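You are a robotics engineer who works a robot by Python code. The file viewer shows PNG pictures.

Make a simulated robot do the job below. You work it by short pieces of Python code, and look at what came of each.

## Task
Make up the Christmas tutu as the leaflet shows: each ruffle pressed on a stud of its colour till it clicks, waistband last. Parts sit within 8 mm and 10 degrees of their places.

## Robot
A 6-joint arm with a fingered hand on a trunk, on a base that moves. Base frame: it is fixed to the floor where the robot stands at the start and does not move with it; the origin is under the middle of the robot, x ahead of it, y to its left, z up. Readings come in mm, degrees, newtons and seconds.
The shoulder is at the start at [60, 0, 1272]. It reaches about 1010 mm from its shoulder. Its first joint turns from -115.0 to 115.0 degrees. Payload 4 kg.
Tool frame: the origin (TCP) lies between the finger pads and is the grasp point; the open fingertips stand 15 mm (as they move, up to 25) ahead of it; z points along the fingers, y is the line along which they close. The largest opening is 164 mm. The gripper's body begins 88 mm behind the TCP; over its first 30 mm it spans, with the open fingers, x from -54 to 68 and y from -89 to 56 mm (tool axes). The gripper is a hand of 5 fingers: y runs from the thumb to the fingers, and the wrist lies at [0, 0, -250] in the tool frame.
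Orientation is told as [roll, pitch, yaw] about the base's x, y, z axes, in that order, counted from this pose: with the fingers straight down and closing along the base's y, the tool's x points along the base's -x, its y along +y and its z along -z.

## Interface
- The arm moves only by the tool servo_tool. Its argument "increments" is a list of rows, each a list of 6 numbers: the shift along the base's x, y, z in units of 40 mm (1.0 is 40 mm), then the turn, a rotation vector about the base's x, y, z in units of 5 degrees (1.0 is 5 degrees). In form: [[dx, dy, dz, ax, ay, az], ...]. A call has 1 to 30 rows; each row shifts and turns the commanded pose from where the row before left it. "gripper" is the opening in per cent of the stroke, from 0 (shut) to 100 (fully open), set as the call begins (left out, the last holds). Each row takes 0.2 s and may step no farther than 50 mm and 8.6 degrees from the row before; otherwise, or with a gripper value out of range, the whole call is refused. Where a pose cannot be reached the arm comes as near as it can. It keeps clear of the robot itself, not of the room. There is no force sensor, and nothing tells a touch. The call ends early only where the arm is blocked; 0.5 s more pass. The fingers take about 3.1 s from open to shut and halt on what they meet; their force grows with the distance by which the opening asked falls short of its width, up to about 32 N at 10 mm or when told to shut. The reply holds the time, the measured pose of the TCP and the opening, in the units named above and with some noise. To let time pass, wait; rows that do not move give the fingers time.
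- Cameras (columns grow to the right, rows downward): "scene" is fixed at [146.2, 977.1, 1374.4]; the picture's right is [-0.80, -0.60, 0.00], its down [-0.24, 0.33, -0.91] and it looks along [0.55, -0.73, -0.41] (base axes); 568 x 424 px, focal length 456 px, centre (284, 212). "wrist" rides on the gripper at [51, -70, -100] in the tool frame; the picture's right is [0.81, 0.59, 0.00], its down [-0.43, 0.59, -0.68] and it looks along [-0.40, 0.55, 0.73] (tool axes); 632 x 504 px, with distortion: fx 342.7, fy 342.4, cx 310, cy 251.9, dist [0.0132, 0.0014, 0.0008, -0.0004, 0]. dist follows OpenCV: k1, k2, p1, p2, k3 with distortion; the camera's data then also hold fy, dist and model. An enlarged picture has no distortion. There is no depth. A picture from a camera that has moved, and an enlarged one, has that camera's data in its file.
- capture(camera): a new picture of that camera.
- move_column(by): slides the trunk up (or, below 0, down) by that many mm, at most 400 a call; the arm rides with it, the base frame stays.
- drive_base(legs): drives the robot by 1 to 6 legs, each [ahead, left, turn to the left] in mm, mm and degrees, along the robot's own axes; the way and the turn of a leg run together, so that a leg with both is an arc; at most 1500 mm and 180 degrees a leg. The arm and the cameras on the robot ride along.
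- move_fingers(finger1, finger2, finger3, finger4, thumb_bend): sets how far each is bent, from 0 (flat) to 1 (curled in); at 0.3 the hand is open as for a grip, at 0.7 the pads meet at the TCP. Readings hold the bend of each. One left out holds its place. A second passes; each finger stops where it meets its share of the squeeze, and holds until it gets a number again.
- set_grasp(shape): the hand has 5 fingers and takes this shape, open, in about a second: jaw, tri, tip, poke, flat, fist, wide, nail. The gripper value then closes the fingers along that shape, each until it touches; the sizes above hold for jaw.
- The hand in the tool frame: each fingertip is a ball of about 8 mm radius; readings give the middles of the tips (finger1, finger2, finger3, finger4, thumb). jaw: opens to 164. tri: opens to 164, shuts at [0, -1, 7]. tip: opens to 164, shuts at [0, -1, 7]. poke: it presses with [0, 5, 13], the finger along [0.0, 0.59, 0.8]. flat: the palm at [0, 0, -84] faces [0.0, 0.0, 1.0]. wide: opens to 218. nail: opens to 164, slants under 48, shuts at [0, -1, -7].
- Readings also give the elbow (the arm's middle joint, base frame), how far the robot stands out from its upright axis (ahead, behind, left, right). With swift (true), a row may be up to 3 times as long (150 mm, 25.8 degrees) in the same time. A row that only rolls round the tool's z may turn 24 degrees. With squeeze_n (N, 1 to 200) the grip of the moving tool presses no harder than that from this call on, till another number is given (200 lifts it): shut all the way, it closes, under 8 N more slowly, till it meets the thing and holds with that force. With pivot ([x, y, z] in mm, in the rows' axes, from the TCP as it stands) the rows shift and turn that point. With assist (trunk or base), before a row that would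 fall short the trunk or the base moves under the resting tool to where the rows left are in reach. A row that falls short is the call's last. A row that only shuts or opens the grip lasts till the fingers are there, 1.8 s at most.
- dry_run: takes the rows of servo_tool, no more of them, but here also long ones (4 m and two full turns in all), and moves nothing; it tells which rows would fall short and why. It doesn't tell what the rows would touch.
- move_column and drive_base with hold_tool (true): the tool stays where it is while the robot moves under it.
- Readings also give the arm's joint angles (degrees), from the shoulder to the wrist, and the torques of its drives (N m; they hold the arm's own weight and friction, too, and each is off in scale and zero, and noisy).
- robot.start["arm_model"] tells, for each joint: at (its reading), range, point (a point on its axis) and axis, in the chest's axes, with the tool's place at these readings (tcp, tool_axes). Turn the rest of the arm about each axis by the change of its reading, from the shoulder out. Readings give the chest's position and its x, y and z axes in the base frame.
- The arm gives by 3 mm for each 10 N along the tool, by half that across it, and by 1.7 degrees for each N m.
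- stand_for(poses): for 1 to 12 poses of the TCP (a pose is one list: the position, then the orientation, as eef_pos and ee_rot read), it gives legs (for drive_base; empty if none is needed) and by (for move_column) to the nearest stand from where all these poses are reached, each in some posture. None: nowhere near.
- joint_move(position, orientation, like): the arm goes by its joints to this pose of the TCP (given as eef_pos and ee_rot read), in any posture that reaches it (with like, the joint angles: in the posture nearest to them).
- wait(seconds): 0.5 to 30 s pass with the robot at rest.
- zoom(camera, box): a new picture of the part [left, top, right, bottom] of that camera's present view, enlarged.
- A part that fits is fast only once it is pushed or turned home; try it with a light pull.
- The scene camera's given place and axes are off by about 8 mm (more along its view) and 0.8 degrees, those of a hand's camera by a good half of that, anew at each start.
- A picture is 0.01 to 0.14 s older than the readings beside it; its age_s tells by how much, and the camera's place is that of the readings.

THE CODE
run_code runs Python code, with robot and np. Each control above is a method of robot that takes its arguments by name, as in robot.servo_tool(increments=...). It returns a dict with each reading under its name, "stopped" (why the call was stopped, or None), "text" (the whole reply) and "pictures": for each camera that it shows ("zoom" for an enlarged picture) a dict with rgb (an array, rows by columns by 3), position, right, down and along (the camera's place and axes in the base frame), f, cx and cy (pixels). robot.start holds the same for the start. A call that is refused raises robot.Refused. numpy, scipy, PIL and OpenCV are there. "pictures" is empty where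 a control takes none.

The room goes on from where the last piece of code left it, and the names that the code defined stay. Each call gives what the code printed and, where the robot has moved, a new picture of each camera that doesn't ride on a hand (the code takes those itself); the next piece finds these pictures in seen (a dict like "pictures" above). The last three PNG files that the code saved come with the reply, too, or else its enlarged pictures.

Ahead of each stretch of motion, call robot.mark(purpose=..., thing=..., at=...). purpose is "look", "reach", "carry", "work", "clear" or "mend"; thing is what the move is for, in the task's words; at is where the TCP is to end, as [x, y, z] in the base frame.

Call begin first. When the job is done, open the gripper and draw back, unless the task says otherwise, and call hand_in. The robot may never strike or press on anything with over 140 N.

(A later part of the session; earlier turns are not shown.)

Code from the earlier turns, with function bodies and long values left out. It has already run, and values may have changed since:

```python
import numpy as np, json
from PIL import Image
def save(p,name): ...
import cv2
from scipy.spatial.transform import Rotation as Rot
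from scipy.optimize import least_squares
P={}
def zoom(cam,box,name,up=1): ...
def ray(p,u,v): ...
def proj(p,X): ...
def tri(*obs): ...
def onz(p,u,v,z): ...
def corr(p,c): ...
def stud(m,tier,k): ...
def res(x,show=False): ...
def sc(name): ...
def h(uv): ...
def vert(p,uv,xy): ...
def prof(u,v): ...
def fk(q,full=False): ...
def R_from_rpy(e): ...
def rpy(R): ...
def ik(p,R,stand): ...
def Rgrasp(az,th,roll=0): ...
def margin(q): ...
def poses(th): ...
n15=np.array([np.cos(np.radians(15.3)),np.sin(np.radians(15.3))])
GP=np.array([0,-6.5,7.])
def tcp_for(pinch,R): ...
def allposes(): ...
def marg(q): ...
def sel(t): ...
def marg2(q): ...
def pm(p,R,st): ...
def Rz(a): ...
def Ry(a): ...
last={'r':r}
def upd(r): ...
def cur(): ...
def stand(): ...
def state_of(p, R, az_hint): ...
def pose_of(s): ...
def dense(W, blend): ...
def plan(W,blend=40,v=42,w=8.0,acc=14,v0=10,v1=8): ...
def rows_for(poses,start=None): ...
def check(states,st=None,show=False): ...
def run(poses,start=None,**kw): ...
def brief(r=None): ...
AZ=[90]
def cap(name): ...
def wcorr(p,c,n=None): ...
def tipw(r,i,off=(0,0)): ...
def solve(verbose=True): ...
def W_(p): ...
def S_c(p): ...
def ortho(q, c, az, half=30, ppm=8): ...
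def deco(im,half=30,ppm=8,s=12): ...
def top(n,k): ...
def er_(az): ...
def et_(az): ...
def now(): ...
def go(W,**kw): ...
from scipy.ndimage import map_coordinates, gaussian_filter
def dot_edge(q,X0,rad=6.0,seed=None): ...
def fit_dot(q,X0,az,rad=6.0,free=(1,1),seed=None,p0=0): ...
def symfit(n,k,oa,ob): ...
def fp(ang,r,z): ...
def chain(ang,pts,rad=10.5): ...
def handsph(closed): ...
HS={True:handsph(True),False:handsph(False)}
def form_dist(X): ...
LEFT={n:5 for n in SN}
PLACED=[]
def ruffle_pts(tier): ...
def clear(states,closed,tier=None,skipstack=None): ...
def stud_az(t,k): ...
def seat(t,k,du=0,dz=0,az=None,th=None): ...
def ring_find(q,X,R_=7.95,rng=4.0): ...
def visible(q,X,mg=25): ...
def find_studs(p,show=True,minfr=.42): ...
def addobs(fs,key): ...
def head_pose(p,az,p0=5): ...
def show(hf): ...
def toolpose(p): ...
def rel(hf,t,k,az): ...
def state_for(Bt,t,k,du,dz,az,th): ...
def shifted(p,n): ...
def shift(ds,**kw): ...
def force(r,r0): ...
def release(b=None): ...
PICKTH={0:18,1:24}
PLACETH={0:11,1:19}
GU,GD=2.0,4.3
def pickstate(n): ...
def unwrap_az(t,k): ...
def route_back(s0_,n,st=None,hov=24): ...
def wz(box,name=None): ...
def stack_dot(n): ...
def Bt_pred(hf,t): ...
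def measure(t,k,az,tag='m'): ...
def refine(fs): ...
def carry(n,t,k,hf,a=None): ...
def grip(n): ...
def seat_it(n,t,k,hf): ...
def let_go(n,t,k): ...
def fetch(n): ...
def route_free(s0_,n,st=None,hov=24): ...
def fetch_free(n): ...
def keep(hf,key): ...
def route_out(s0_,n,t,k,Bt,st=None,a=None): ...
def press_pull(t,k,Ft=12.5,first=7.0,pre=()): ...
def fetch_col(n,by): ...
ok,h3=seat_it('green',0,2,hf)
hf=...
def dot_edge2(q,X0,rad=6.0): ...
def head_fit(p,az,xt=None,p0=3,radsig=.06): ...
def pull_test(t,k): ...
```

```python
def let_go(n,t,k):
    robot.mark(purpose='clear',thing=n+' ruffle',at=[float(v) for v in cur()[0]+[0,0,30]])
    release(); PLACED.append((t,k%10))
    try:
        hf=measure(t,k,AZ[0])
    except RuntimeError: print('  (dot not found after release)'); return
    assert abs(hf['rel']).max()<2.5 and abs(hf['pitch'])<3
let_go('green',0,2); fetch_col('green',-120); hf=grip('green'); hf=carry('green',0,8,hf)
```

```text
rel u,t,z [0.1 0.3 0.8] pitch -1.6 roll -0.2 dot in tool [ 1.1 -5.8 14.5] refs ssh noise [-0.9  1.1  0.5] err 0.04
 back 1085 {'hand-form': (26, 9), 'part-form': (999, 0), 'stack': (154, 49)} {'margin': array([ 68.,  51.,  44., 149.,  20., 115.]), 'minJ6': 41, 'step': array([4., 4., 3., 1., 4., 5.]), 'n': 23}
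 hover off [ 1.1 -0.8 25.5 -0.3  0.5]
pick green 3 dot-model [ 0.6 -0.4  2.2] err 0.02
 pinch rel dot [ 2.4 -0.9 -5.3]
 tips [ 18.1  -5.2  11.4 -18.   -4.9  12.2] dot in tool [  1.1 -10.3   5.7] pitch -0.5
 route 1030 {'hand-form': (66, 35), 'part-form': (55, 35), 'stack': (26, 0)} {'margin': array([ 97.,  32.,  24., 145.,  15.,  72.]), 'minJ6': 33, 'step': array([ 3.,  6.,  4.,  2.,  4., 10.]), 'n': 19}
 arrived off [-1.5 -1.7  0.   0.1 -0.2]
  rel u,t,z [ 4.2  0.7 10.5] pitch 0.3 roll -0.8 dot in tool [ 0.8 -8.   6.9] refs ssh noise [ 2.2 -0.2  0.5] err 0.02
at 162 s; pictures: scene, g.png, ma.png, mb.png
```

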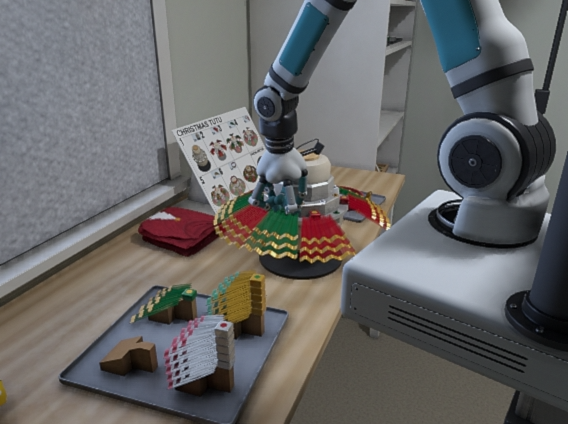

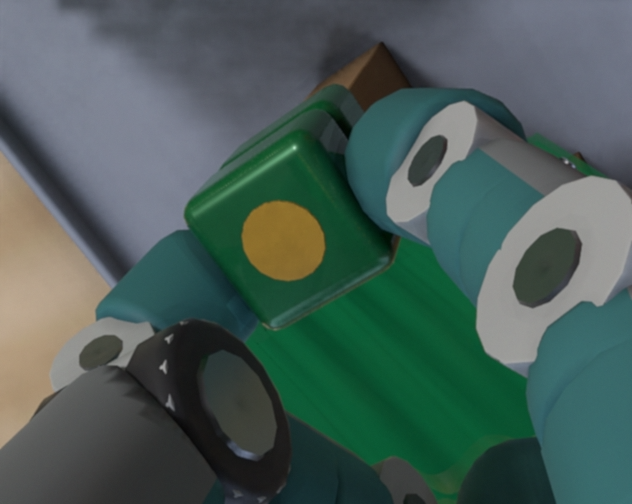

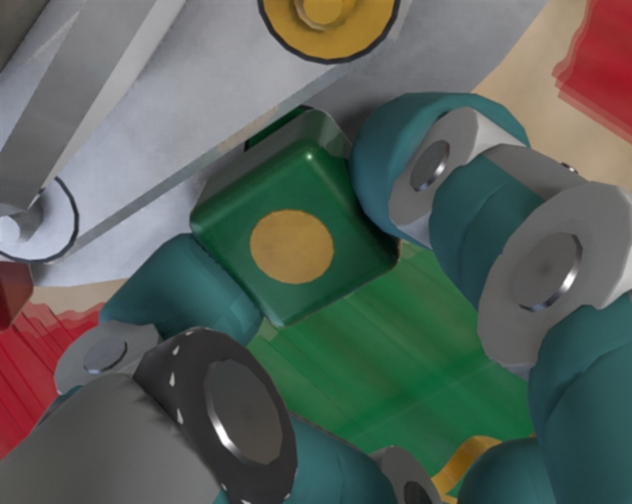

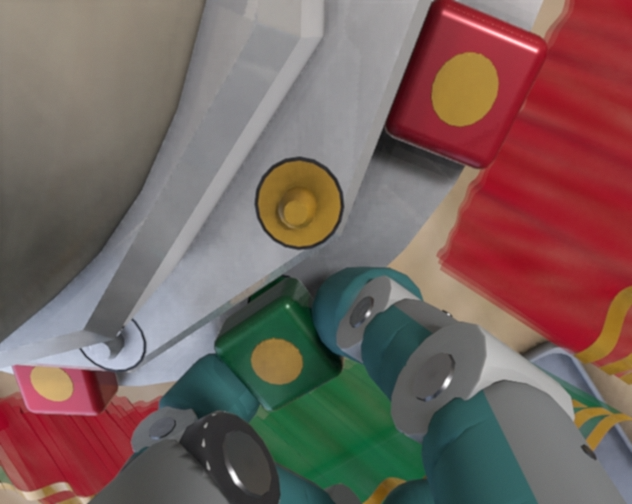

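```python
ok,h3=seat_it('green',0,8,hf)
if ok:
    let_go('green',0,8); fetch('green'); hf=grip('green'); hf=carry('green',0,0,hf)
```

```text
press F [-2.3  1.7 18.4]
  rel u,t,z [ 0.2 -0.3 -0.1] pitch -0.1 roll -0.7 dot in tool [ 1.2 -7.8  6.9] refs sh noise [ 0.1 -0.3  0.4] err 0.02
 pull 12.3 [-0.  -0.1 -6.3]
  rel u,t,z [ 0.2 -0.2  0.1] pitch -0.4 roll -0.7 dot in tool [ 1.2 -7.1  9.4] refs sh noise [ 1.5 -0.1  0.3] err 0.02
 fast
  rel u,t,z [-0.1 -0.2  0.3] pitch 0.1 roll -0.8 dot in tool [ 1.1 -7.4 12. ] refs sshh noise [1.2 0.7 0.1] err 0.02
 back 1010 {'hand-form': (57, 0), 'part-form': (999, 0), 'stack': (35, 33)} {'margin': array([ 97.,  33.,  24., 146.,  14.,  71.]), 'minJ6': 34, 'step': array([ 4.,  5.,  4.,  3.,  4., 12.]), 'n': 17}
pick green 4 dot-model [-42.1  33.9 134.9] err 0.00
Traceback (most recent call last):
  File "code63", line 4, in <module>
    let_go('green',0,8); fetch('green'); hf=grip('green'); hf=carry('green',0,0,hf)
                                            ~~~~^^^^^^^^^
  File "code45", line 12, in grip
    assert e_<.08 and np.linalg.norm(X-T)<4.5
           ^^^^^^^^^^^^^^^^^^^^^^^^^^^^^^^^^^
AssertionError
at 170 s; pictures: scene, ma.png, mb.png
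```

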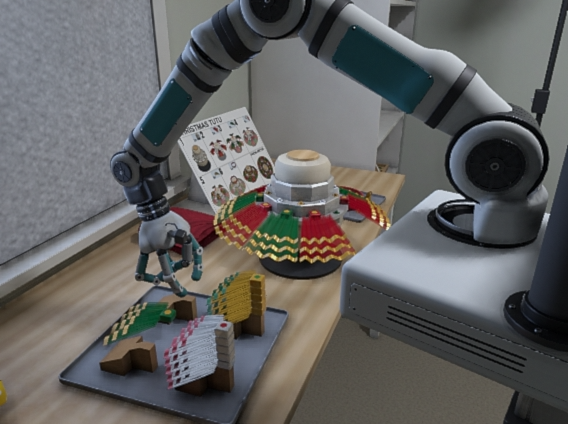

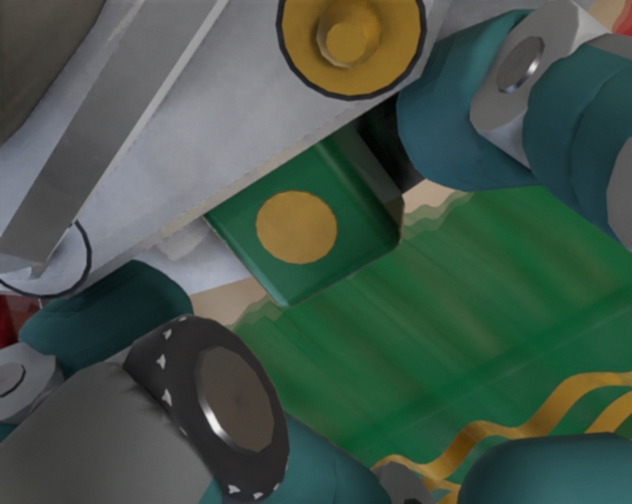

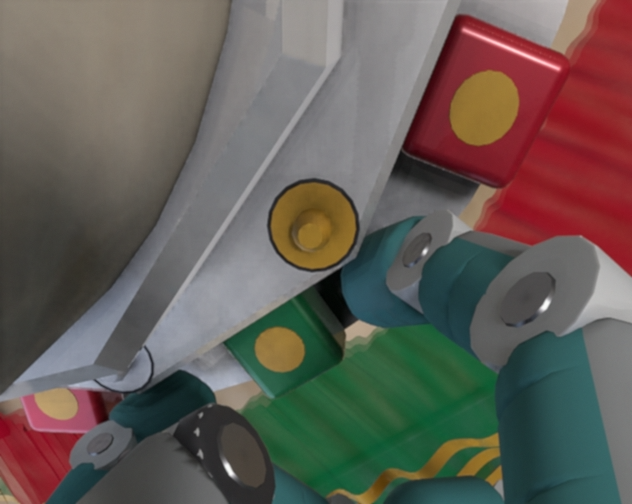

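```python
brief()
zoom('scene',[80,250,230,385],'sm1',2)
cap('wm1')
zoom('wrist',[230,20,560,300],'wm2',2)
```

```text
t 169.9 tcp [768.7 469.7 873.6] state [760.8 466.9 869.   19.2  18.2] q [-14.7  52.2  86.5  -1.7  59.3  -3.2] chest [ 204.8  340.8 1205.1]
 tips [27.2, -9.1, 6.7] [-26.7, -8.8, 7.3] bend [0.6, 0.76, 0.75, 0.6, 1.0] tq [-0.05, -23.52, -7.24, 0.11, 0.53, 0.04]
at 170 s; pictures: sm1.png, wm1.png, wm2.png
```

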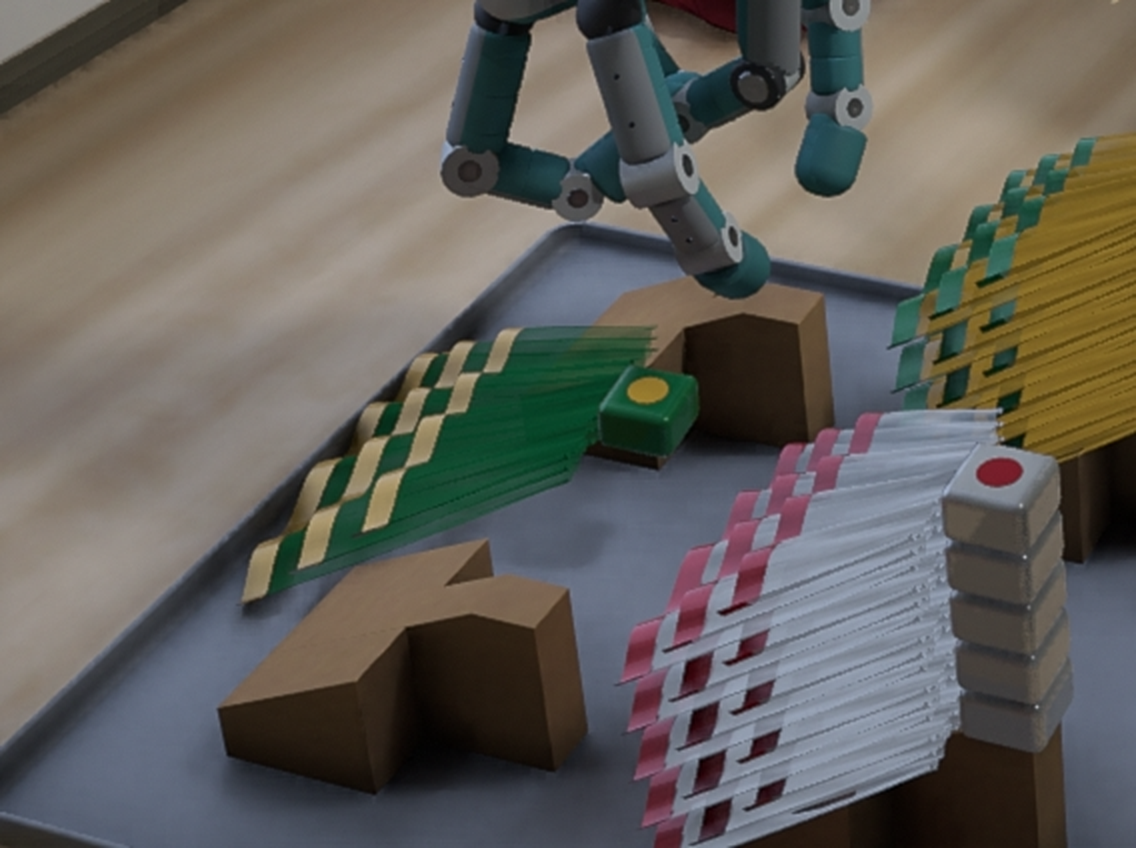

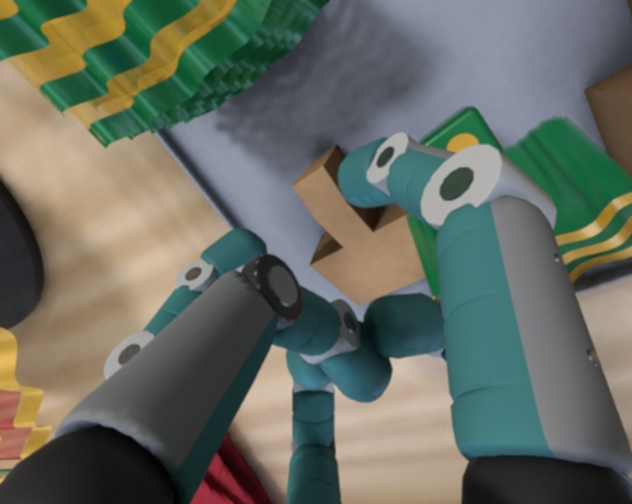

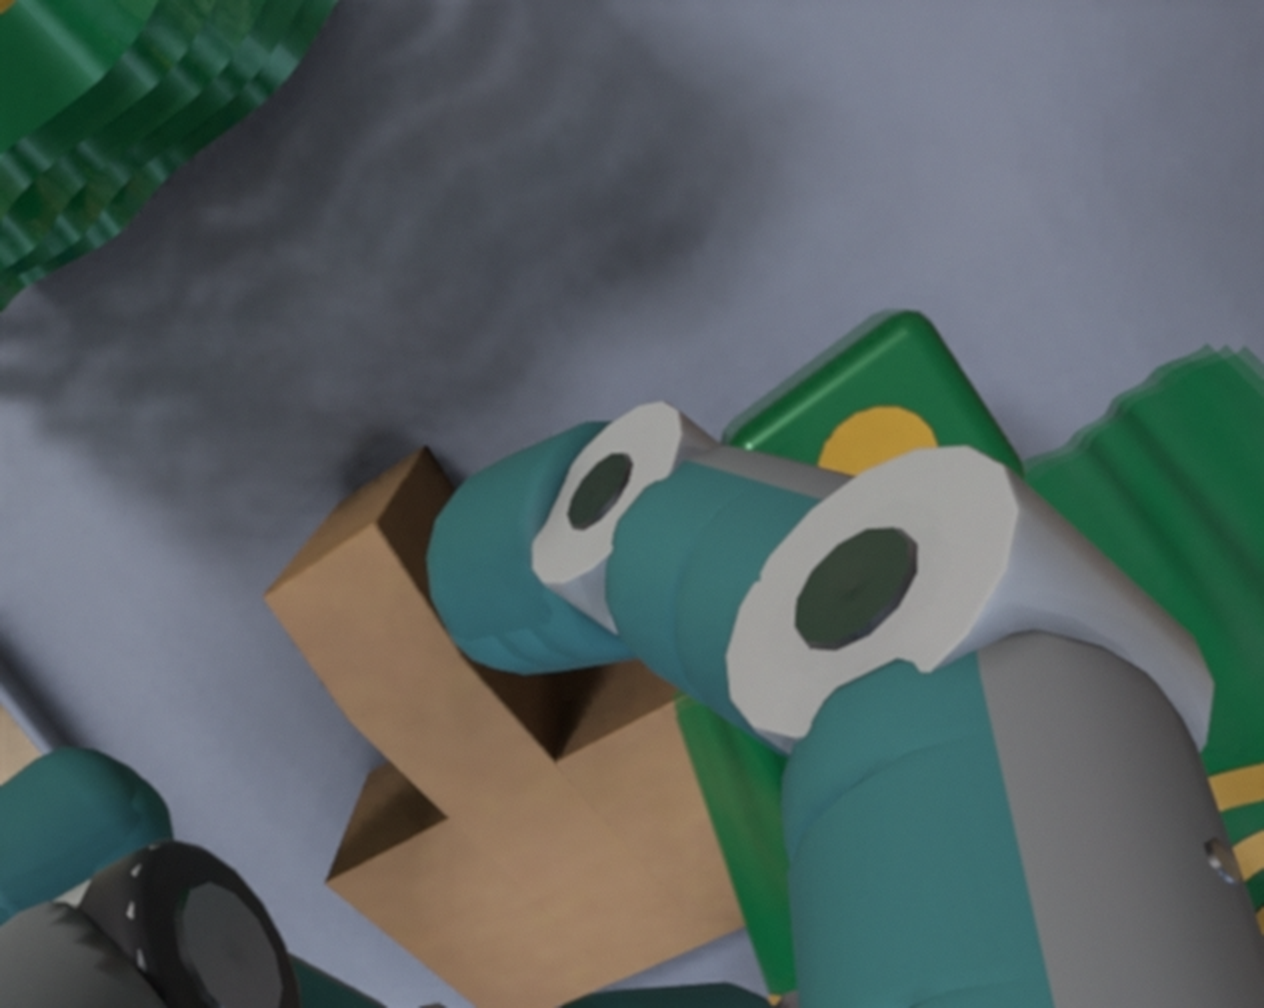

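```python
Xg,rr=tri((S_c(P['sm1']),*h((648,389))),(W_(P['wm2']),*h((880,462)))); print(Xg,rr); d=Xg-top('green',4); print(d@er_(19),d@et_(19),d[2])
zoom('scene',[98,285,190,355],'sm2',2)
zoom('wrist',[480,80,632,330],'wm3',2)
```

```text
[752.2 528.  839.5] [0.3, 0.3]
14.09649186313642 61.20272969322466 -10.976146888454991
at 170 s; pictures: sm2.png, wm3.png
```

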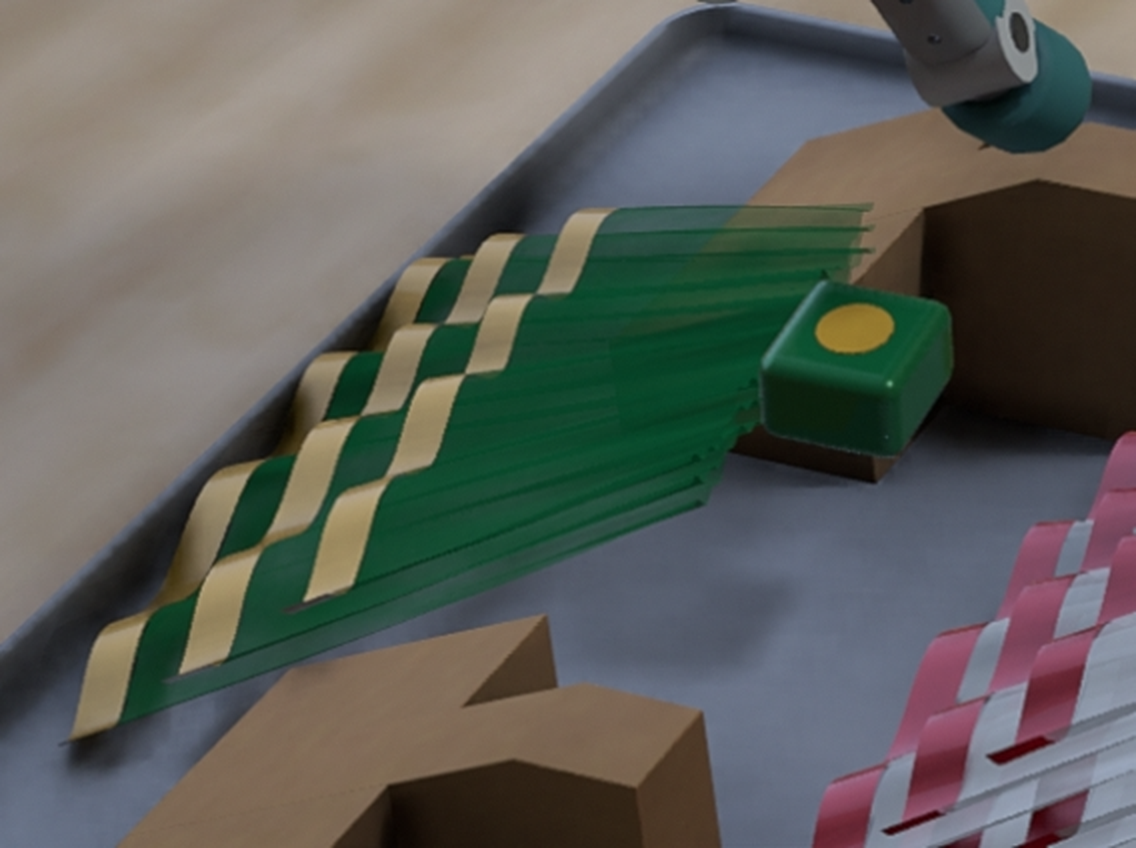

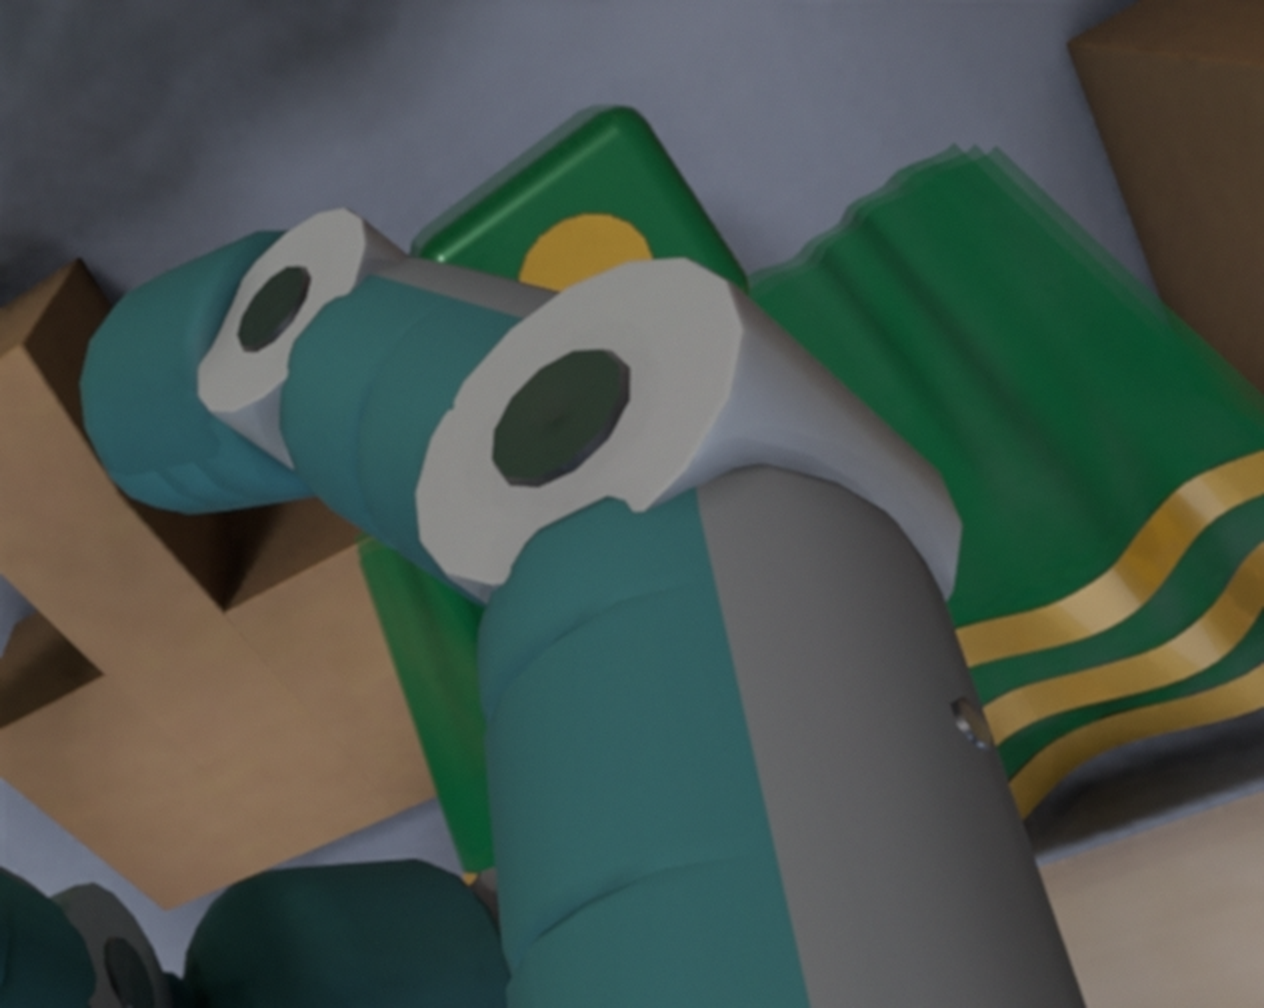

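```python
def fit_dot_free(q,X0,az,fixX=None):
    pts=dot_edge(q,X0); o=q['position']; D=np.array([ray(q,*p)[1] for p in pts])
    def nrm(x): return Rot.from_rotvec(np.radians(x[3]*et_(az)+x[4]*er_(az))).apply([0,0,1.])
    def res(x):
        n=nrm(x); t=((x[:3]-o)@n)/(D@n); Y=o+D*t[:,None]
        return np.r_[(np.linalg.norm(Y-x[:3],axis=1)-x[5])/.06,x[3]/30,x[4]/30,(x[5]-6.04)/.08,(x[:3]-X0)/(1.5 if fixX else 20)]
    x=least_squares(res,np.r_[X0,0,0,6],loss='soft_l1').x; return x,nrm(x)
def ortho_n(q,c,az,n,half=30,ppm=8):
    er=er_(az)-n*(er_(az)@n); er/=np.linalg.norm(er); et=np.cross(n,er)
    g=(np.arange(2*half*ppm)+.5)/ppm-half; T,U=np.meshgrid(g,g)
    X=np.array(c)+T[...,None]*et+U[...,None]*er; uv=proj(q,X.reshape(-1,3)).reshape(len(g),len(g),2).astype(np.float32)
    return cv2.remap(q['rgb'],uv[...,0],uv[...,1],cv2.INTER_CUBIC)
x,n=fit_dot_free(S_c(P['sm2']),Xg,19,True); print(x)
print('check on white',fit_dot_free(S_c(P['s0white']),top('white',0),19,True)[0])
ims=[deco(ortho_n(S_c(P['sm2']),x[:3],19,n)),deco(ortho_n(W_(P['wm3']),Xg,19,n))]
Image.fromarray(np.hstack(ims)).save('o.png')
for nm in('white','gold'):
    p=zoom('scene',[195,262,285,345],'tmp'); print(nm,fit_dot(S_c(p),top(nm,0),19,free=(0,0))[0][:3]-top(nm,0), proj(S_c(p),top(nm,0)))
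Image.fromarray(np.hstack(ims)).save('o.png')
```

```text
[751.8 528.1 839.2  -5.1  -1.6   6.1]
check on white [566.5 558.2 914.2   0.2  -0.3   5.8]
white [ 7.5 -6.2 -7.5] [202.4 321.9]
gold [ 15.8 -17.  -14.4] [374.3  75.6]
at 170 s; pictures: tmp.png, o.png
```

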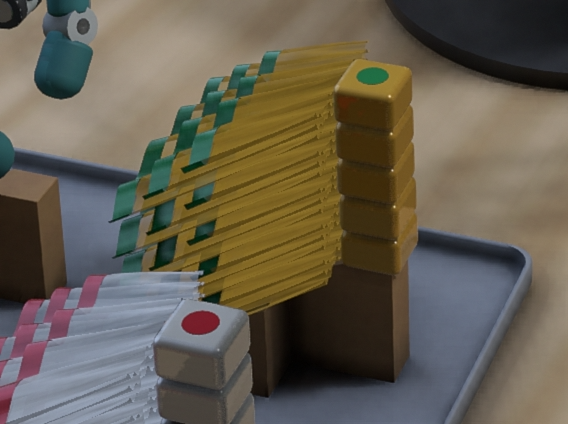

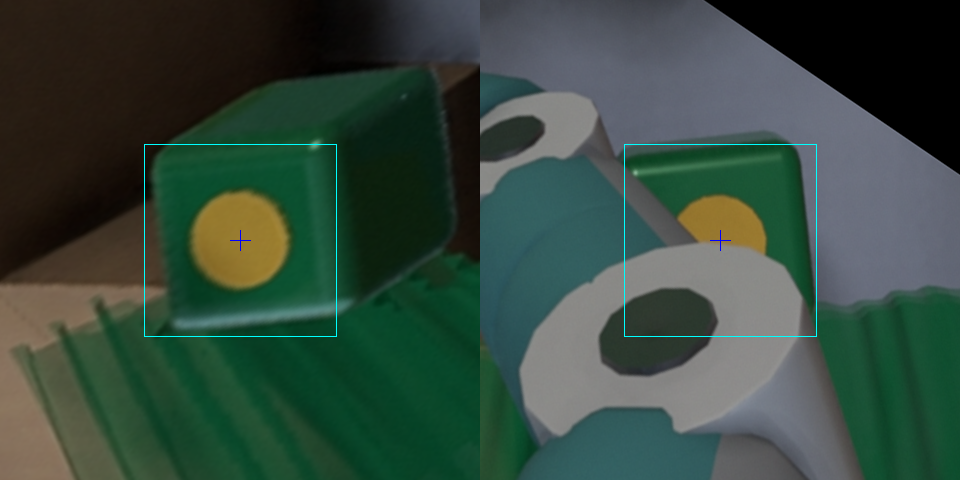

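```python
ag=24.7; Xg=np.array([752.,528.,839.4])
g=np.r_[Xg+er_(ag)*GU-1.3*et_(ag)-[0,0,4.8],ag,13]
robot.mark(purpose='mend',thing='green ruffle',at=[float(v) for v in pose_of(g)[0]])
go([g+[0,0,24,0,0]],v=25,v0=8,v1=5,acc=8); brief()
p=wz([200,110,420,300],'ma'); x,n=fit_dot_free(W_(p),Xg,ag); print(x)
Image.fromarray(deco(ortho_n(W_(p),x[:3],ag,n))).save('o.png')
```

```text
t 171.3 tcp [762.8 529.3 864.5] state [755.6 526.  859.2  24.7  13.2] q [-21.   51.4  88.6  -0.9  53.   -2.9] chest [ 204.7  341.2 1205.1]
 tips [27.2, -9.1, 6.7] [-26.7, -8.8, 7.3] bend [0.6, 0.76, 0.75, 0.6, 1.0] tq [0.29, -23.11, -7.29, 0.18, 0.51, 0.03]
[752.9 528.6 839.7  -4.6  -2.    6. ]
at 171 s; pictures: scene, ma.png, o.png
```

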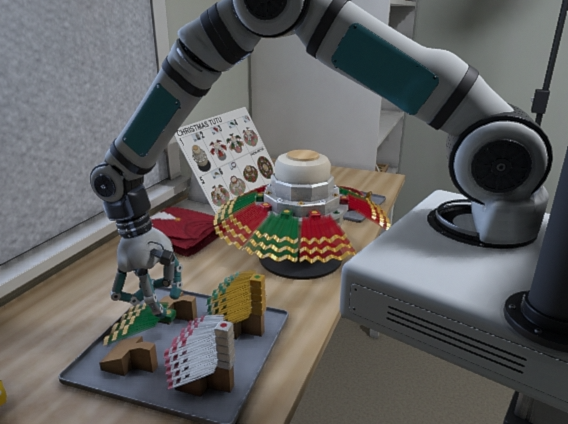

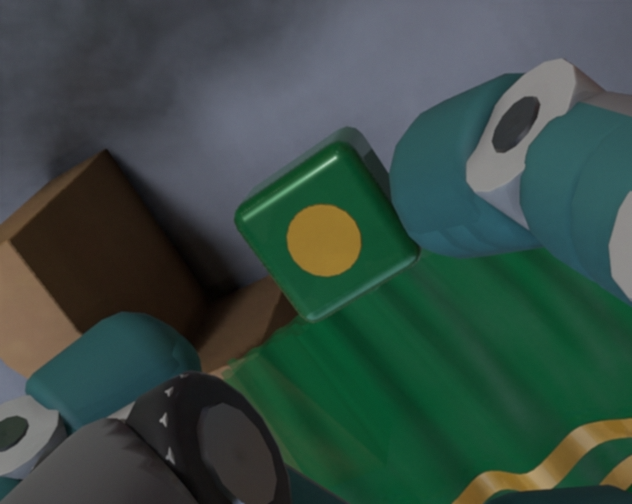

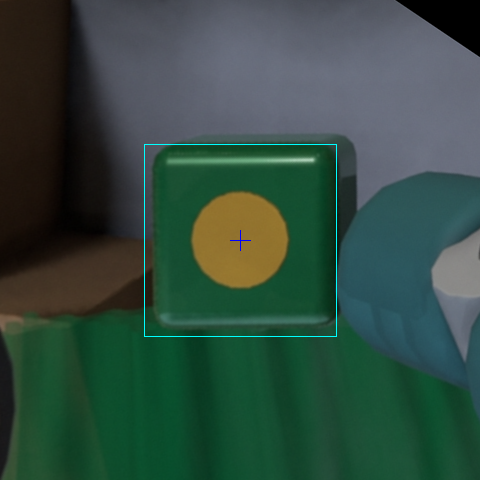

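```python
X=x[:3]; pt,Rt=toolpose(p); d=X+er_(ag)*1.5-1.3*et_(ag)-[0,0,5.5]-(pt+Rt@GP)
shift([np.r_[d[:2]*a,d[2]*b] for a,b in zip([.55,.45,0,0],[.3,.35,.22,.13])]); AZ[0]=ag
p=wz([200,110,420,300]); x,n=fit_dot_free(W_(p),X,ag); pt,Rt=toolpose(p); d=pt+Rt@GP-x[:3]; print(x,d@er_(ag),d@et_(ag),d[2])
assert abs(d[2]+5.5)<2 and abs(d@er_(ag)-1.5)<2.5 and abs(d@et_(ag))<4.5
last['pre']=now()
r=upd(robot.move_fingers(finger1=.7,finger4=.7)); brief()
hf=head_fit(wz([200,130,420,320],'g'),ag,p0=-4); show(hf)
```

```text
[751.9 527.9 839.6  -4.9  -2.    6. ] 0.8734148316876003 -1.2872149063330744 -5.294754764049117
t 173.6 tcp [763.1 530.5 842. ] state [755.9 527.2 836.7  24.8  13.2] q [-21.1  54.2  87.4  -0.8  51.5  -2.8] chest [ 203.6  340.1 1206. ]
 tips [18.4, -5.7, 12.2] [-17.4, -5.4, 12.0] bend [0.62, 0.76, 0.75, 0.63, 1.0] tq [-0.07, -20.74, -6.04, 0.07, 0.04, 0.11]
{'dot': array([752. , 528. , 839.1]), 'pitch': np.float64(-5.45), 'roll': np.float64(-2.32), 'rad': np.float64(6.03), 'tool': array([ 1.8, -8.7,  4.8]), 'err': np.float64(0.02)}
at 174 s; pictures: scene, g.png
```

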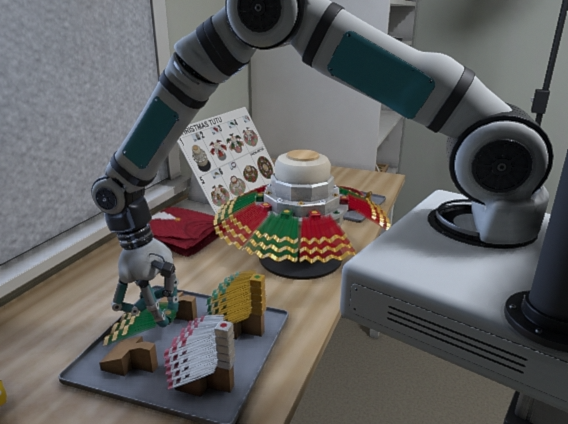

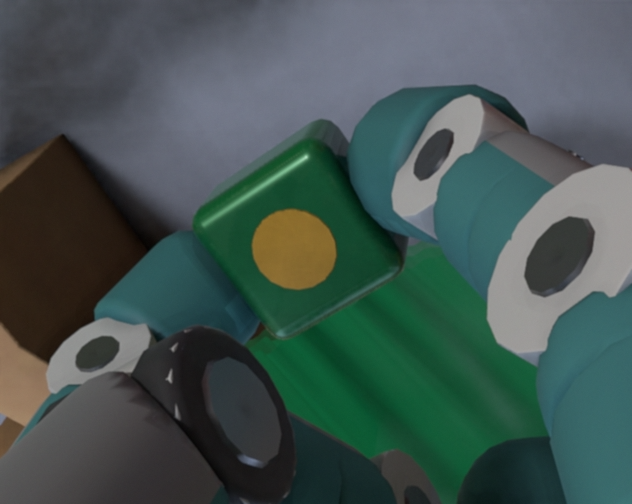

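```python
LEFT['green']=0
def route_out(s0_,n,t,k,Bt,st=None,a=None):
    a=unwrap_az(t,k) if a is None else a; th=PLACETH[t]
    hv=state_for(Bt,t,k,3.5,12,a,th); pre=state_for(Bt,t,k,10,42,a,th); up=np.r_[s0_[:2],max(s0_[2]+45,945),s0_[3],s0_[4]]
    for zt_ in range(1030,1220,15):
        W=[up,np.r_[s0_[:2]+[0,-30],min(zt_,1060),19,th+1],np.r_[state_for(Bt,t,k,26,0,a,th)[:2],max(zt_-(20 if zt_>1100 else 0),pre[2]+30),a,th],pre,hv]
        if zt_>1075: W.insert(2,np.r_[(W[1][:2]+W[2][:2])/2,zt_,(a+19)/2,th])
        bl=[20]+[55]*(len(W)-3)+[15]
        S_=plan([s0_]+W,blend=bl,v0=6,v1=5); D=plan([s0_]+W,blend=bl,v=15,w=3)
        far=[s for s in D if np.linalg.norm(s[:3]-hv[:3])>65 and np.linalg.norm(s[:3]-s0_[:3])>30]; c=clear(far,True,t,n)
        if c['hand-form'][0]>=15 and c['part-form'][0]>=22 and c['stack'][0]>=12: break
    return W,bl,c,check(S_,st),zt_
hf=carry('green',0,0,hf)
```

```text
route 1150 {'hand-form': (45, 84), 'part-form': (25, 52), 'stack': (38, 0)} {'margin': array([ 74.,  11.,  14., 149.,  11.,  34.]), 'minJ6': 24, 'step': array([2., 6., 2., 2., 7., 7.]), 'n': 37}
 arrived off [ 1.2 -3.8  0.  -0.1 -0.5]
  rel u,t,z [ 3.9  0.7 11. ] pitch 1.7 roll -1.2 dot in tool [ 1.7 -6.5  5.9] refs sshh noise [ 1.   0.8 -0.3] err 0.02
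at 182 s; pictures: scene, ma.png, mb.png
```

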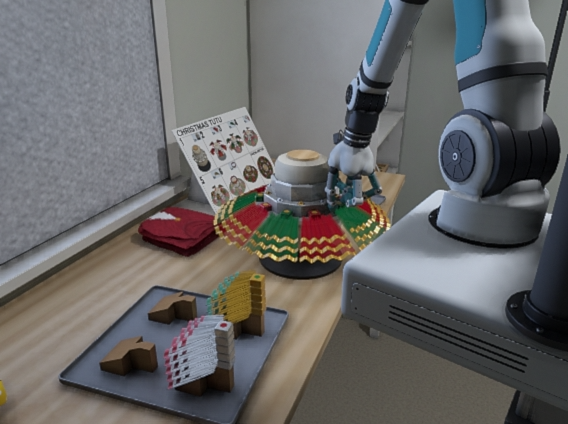

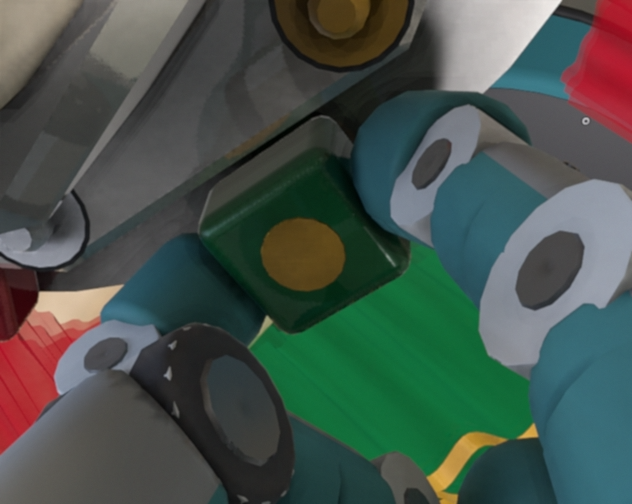

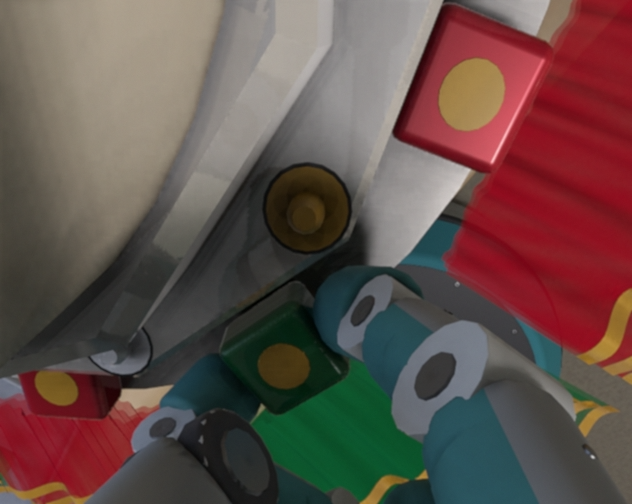

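```python
ok,h3=seat_it('green',0,0,hf)
Btu=np.array([1.2,-4.,22.3])
for th in(12,14,16,18,20):
    s=state_for(Btu,1,0,0,0,195,th); p_,R_=pose_of(s); o=[]
    for cl in(True,False):
        Hs=HS[cl]; X=p_+Hs[:,:3]@R_.T; dd=form_dist(X)-Hs[:,3]; m_=Hs[:,2]<-25; j=np.where(m_)[0][dd[m_].argmin()]; o.append((Hs[j,:3].round().tolist(),round(dd[j],1)))
    print(th,o)
```

```text
press F [ 0.4 -0.  16.5]
  rel u,t,z [-0.  -0.  -0.3] pitch 0.2 roll 0.2 dot in tool [ 1.4 -6.9  6.4] refs sh noise [0.5 0.7 1.2] err 0.02
 pull 11.5 [ 0.6 -0.6 -4.9]
  rel u,t,z [0.  0.3 0.4] pitch -0.0 roll 0.5 dot in tool [ 2.  -6.4  8.6] refs sh noise [ 0.9  0.6 -0.1] err 0.02
 fast
12 [([0.0, -29.0, -51.0], np.float64(1.4)), ([0.0, -29.0, -51.0], np.float64(1.4))]
14 [([0.0, -29.0, -51.0], np.float64(3.9)), ([0.0, -29.0, -51.0], np.float64(3.9))]
16 [([0.0, -29.0, -51.0], np.float64(6.3)), ([0.0, -29.0, -51.0], np.float64(6.3))]
18 [([0.0, -24.0, -40.0], np.float64(8.7)), ([0.0, -24.0, -40.0], np.float64(8.7))]
20 [([0.0, -24.0, -40.0], np.float64(10.9)), ([0.0, -24.0, -40.0], np.float64(10.9))]
at 184 s; pictures: scene, ma.png, mb.png
```

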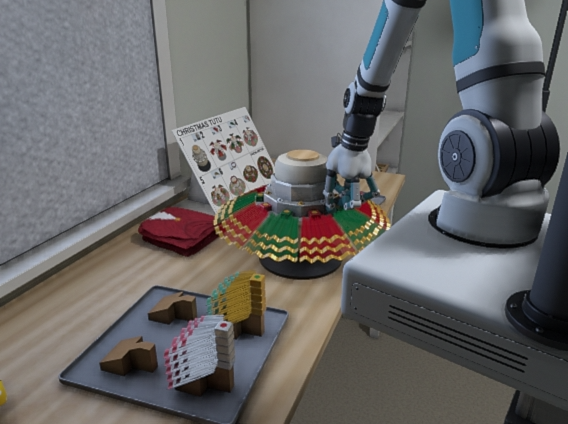

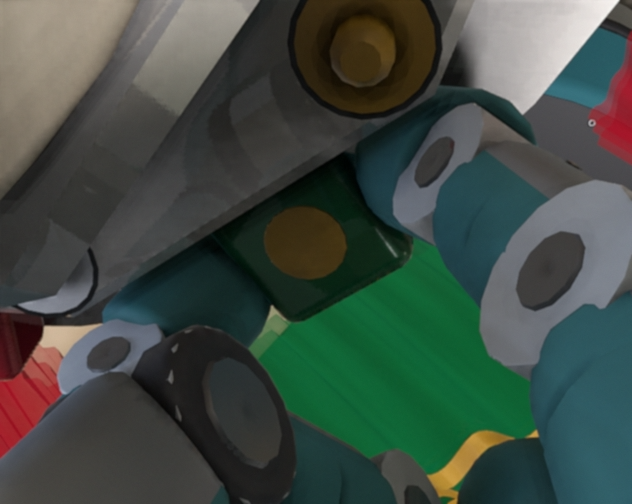

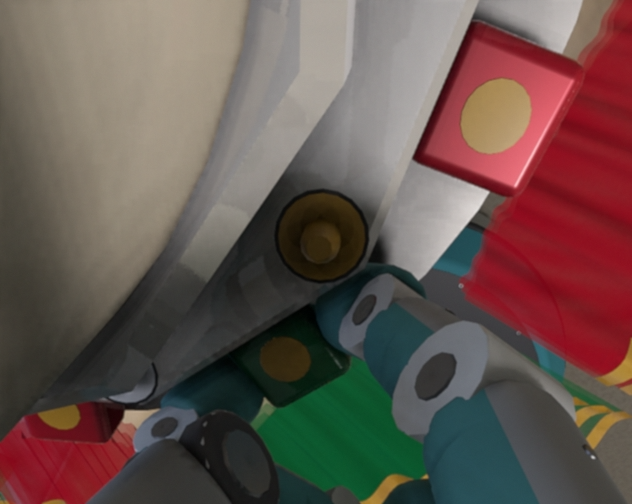

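```python
pp=P['w3']; o,d=ray(W_(pp),284,290); pt,Rt=toolpose(pp); o=Rt.T@(o-pt); d=Rt.T@d; print('thumb knuckle',o+d*(10.5-o[0])/d[0])
PICKTH[1]=21; PLACETH[1]=17
paths={}
for n,k,lv in(('white',9,0),('white',7,1),('white',1,2),('white',3,3),('white',5,4),('gold',4,0),('gold',6,1),('gold',2,2),('gold',0,3),('gold',8,4)):
    sv=dict(LEFT)
    if n=='gold': LEFT['white']=0
    s=np.r_[top(n,lv)-[0,0,4],19,21]; W,bl,c,ck,zt_=route_out(s,n,1,k,Btu); LEFT.update(sv)
    S_=plan([s]+W+[W[-1]-[0,0,19,0,0]],blend=bl+[2]); paths[n,round(unwrap_az(1,k))]=S_[::2].tolist()+[S_[-1].tolist()]
st0=stand(); print(st0)
def sc_(S_,st):
    ck=check(np.array(S_),st)
    return min(ck['margin'].min(),ck['minJ6']-10) if isinstance(ck,dict) else -50
for dx,dy in((0,0),(0,-40),(0,-80),(0,-120),(-20,-80),(-20,-120),(20,-80),(20,-120),(0,-160),(-20,-160),(30,-160)):
    o={key:[int(sc_(S_,(st0[0]+dx,st0[1]+dy,st0[2],cz))) for cz in(1160,1205,1300,1400)] for key,S_ in paths.items()}
    print(dx,dy,'edge',round(568-np.array([st0[0]+dx,st0[1]+dy])@n15),' '.join('%s%d:%s'%(k[0][0],k[1],','.join(map(str,v))) for k,v in o.items()))
```

```text
thumb knuckle [ 10.5 -24.6 -43. ]
(204.1, 338.9, np.float64(0.17188682288001592), 1204.1)
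0 0 edge 282 w159:-5,-4,-8,-10 w87:12,18,23,15 w-129:0,7,20,20 w-57:-15,-9,1,10 w15:-5,0,9,15 g-21:-17,-12,-2,5 g51:9,14,24,24 g-93:-6,0,11,20 g-165:4,10,9,4 g123:13,14,4,2
0 -40 edge 292 w159:-5,-5,-8,-14 w87:11,17,24,16 w-129:1,8,20,17 w-57:-12,-7,4,13 w15:-4,1,10,17 g-21:-14,-9,0,8 g51:8,13,24,25 g-93:-4,2,13,24 g-165:5,11,6,4 g123:13,14,5,3
0 -80 edge 303 w159:0,1,-8,-11 w87:10,16,25,17 w-129:2,9,20,14 w-57:-10,-5,6,16 w15:-3,1,10,17 g-21:-12,-7,3,10 g51:7,13,23,27 g-93:-3,3,15,26 g-165:6,11,4,3 g123:12,14,7,4
0 -120 edge 313 w159:2,1,-6,-4 w87:9,14,26,19 w-129:4,10,19,12 w-57:-8,-3,8,18 w15:-3,2,11,18 g-21:-10,-5,4,12 g51:6,12,22,29 g-93:-2,4,16,28 g-165:3,7,2,2 g123:11,14,9,5
-20 -80 edge 322 w159:1,2,-8,-9 w87:9,15,26,19 w-129:2,9,22,15 w-57:-12,-6,4,14 w15:-6,-1,7,14 g-21:-15,-10,-1,7 g51:6,11,21,29 g-93:-4,2,14,25 g-165:5,11,4,2 g123:11,17,8,4
-20 -120 edge 333 w159:6,5,-6,-2 w87:8,13,24,21 w-129:4,10,20,12 w-57:-10,-4,6,16 w15:-6,-1,8,15 g-21:-13,-8,1,9 g51:5,10,20,28 g-93:-3,3,15,27 g-165:5,10,2,2 g123:10,16,10,5
20 -80 edge 284 w159:-2,-1,-9,-13 w87:11,17,23,16 w-129:2,9,17,13 w-57:-8,-3,8,18 w15:-1,4,13,20 g-21:-9,-4,5,13 g51:9,14,25,25 g-93:-3,3,16,24 g-165:4,8,4,4 g123:11,10,6,4
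20 -120 edge 294 w159:-2,-2,-7,-6 w87:10,16,25,17 w-129:4,10,15,11 w-57:-7,-1,10,20 w15:-1,4,13,21 g-21:-8,-3,7,15 g51:8,13,24,27 g-93:-2,4,17,26 g-165:0,4,2,2 g123:11,11,8,5
0 -160 edge 324 w159:2,2,-4,2 w87:7,13,23,20 w-129:5,11,16,9 w-57:-6,-1,10,20 w15:-3,2,11,18 g-21:-9,-4,6,14 g51:5,10,21,29 g-93:-2,5,17,26 g-165:0,4,0,0 g123:10,15,11,6
-20 -160 edge 343 w159:6,5,-4,0 w87:6,12,22,22 w-129:5,10,17,10 w-57:-8,-3,8,18 w15:-6,-1,8,15 g-21:-12,-7,3,11 g51:4,9,19,27 g-93:-2,4,16,27 g-165:4,7,0,0 g123:9,14,12,6
30 -160 edge 295 w159:-3,-3,-6,-3 w87:9,14,26,18 w-129:5,10,12,8 w-57:-4,1,12,23 w15:0,5,14,22 g-21:-6,0,9,18 g51:7,13,23,28 g-93:-1,6,19,23 g-165:-5,-1,-2,-2 g123:11,10,9,6
at 184 s; pictures: none, as the robot has not moved
```

```python
let_go('green',0,0); fetch('white')
p=wz([200,110,420,300],'ma'); x,n=fit_dot_free(W_(p),top('white',0),19); print(x[:3]-top('white',0),x[3:])
Image.fromarray(deco(ortho_n(W_(p),x[:3],19,n))).save('o.png')
hf=grip('white')
```

```text
rel u,t,z [-0.1  0.1  0.3] pitch -0.2 roll 0.2 dot in tool [ 2.  -6.2 10.9] refs sshh noise [1.6 1.3 0.1] err 0.02
 back 1010 {'hand-form': (32, 5), 'part-form': (999, 0), 'stack': (58, 68)} {'margin': array([ 75.,  21.,   7., 141.,  22.,  36.]), 'minJ6': 25, 'step': array([4., 5., 2., 2., 3., 9.]), 'n': 30}
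[ 1.   0.2 -0.9] [ 0.7 -0.1  6. ]
pick white 0 dot-model [ 1.1  0.2 -1. ] err 0.02
 pinch rel dot [ 1.7 -1.7 -4.1]
 tips [ 18.   -5.3  12.  -17.6  -4.9  11.9] dot in tool [ 0.4 -9.   6.4] pitch 0.5
at 195 s; pictures: scene, ma.png, o.png, g.png
```

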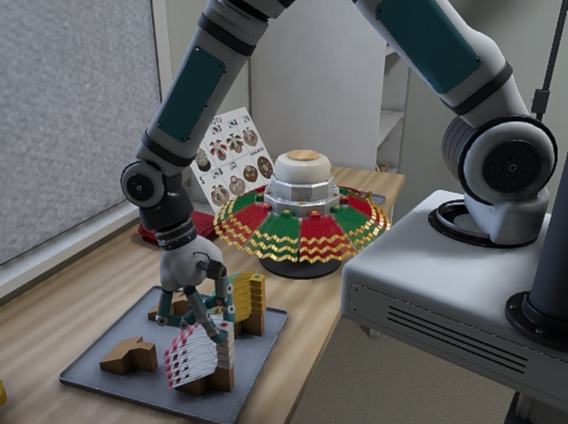

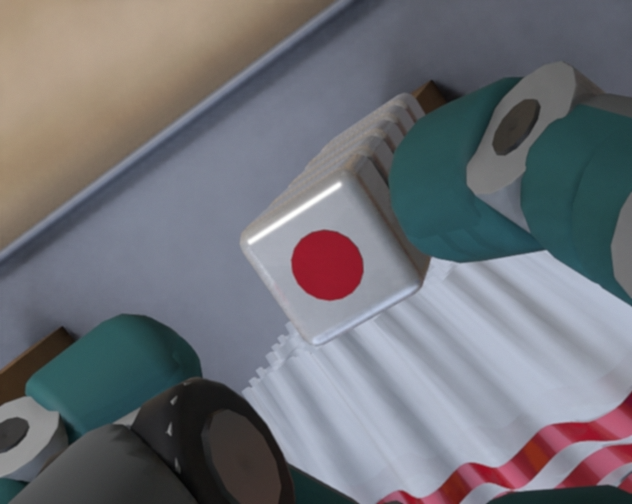

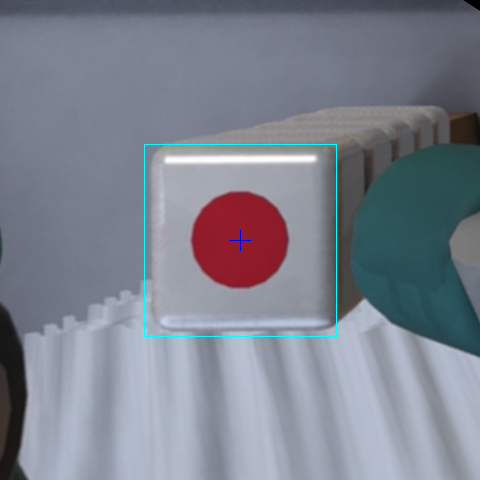

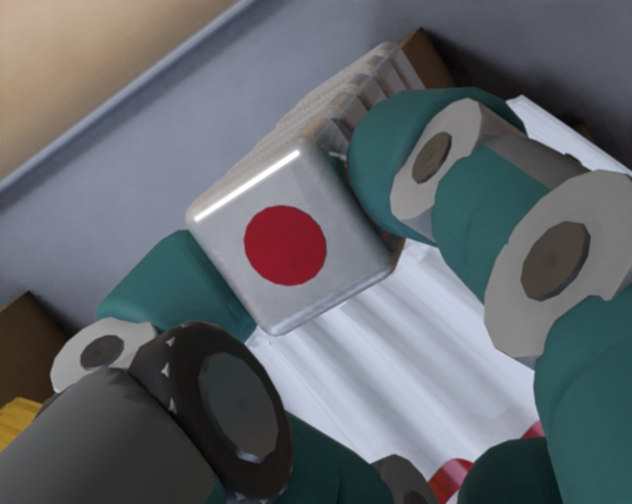

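```python
s0_=last['pre']; Bt=Bt_pred(hf,1); a=unwrap_az(1,7)
hv=state_for(Bt,1,7,3.5,12,a,17); pre=state_for(Bt,1,7,10,42,a,17)
robot.mark(purpose='carry',thing='white ruffle',at=[float(v) for v in pose_of(hv)[0]])
S_=plan([s0_,s0_+[0,0,50,0,0],np.r_[s0_[:2]+[10,0],1040,19,18]],blend=20,v0=8,v1=10); print(check(S_))
run([pose_of(s) for s in S_],start=pose_of(s0_))
r=upd(robot.drive_base(legs=[[-20,-120,0]])); brief()
W=[np.r_[state_for(Bt,1,7,30,0,a,17)[:2],1055,a,17],pre,hv]
D=plan([now()]+W,blend=[55,15],v=15,w=3); print(clear([s for s in D if np.linalg.norm(s[:3]-hv[:3])>65],True,1,'white'))
go(W,blend=[55,15],v1=5); last['free']=last['r']; print(now()-hv)
hf=measure(1,7,a)
```

```text
{'margin': array([ 80.,  36.,  32., 158.,  16., 162.]), 'minJ6': 53, 'step': array([0., 5., 0., 1., 4., 0.]), 'n': 6}
t 198.1 tcp [ 568.9  443.  1044.2] state [ 561.   440.3 1039.5   18.9   17.9] q [-31.6  17.7 115.1   4.4  64.6  10.4] chest [ 183.9  221.4 1204.4]
 tips [18.2, -3.5, 12.5] [-17.0, -3.5, 11.6] bend [0.62, 0.76, 0.75, 0.63, 1.0] tq [-0.26, -14.62, -8.03, 0.24, 0.52, 0.09]
{'hand-form': (60, 21), 'part-form': (54, 21), 'stack': (93, 0)}
[ 0.3 -0.3  1.4 -0.3  0.2]
  rel u,t,z [ 4.9 -0.4 13. ] pitch 1.2 roll -1.1 dot in tool [ 0.9 -6.9  7.5] refs ss noise [1.5 0.7 0.7] err 0.02
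at 201 s; pictures: scene, ma.png, mb.png
```

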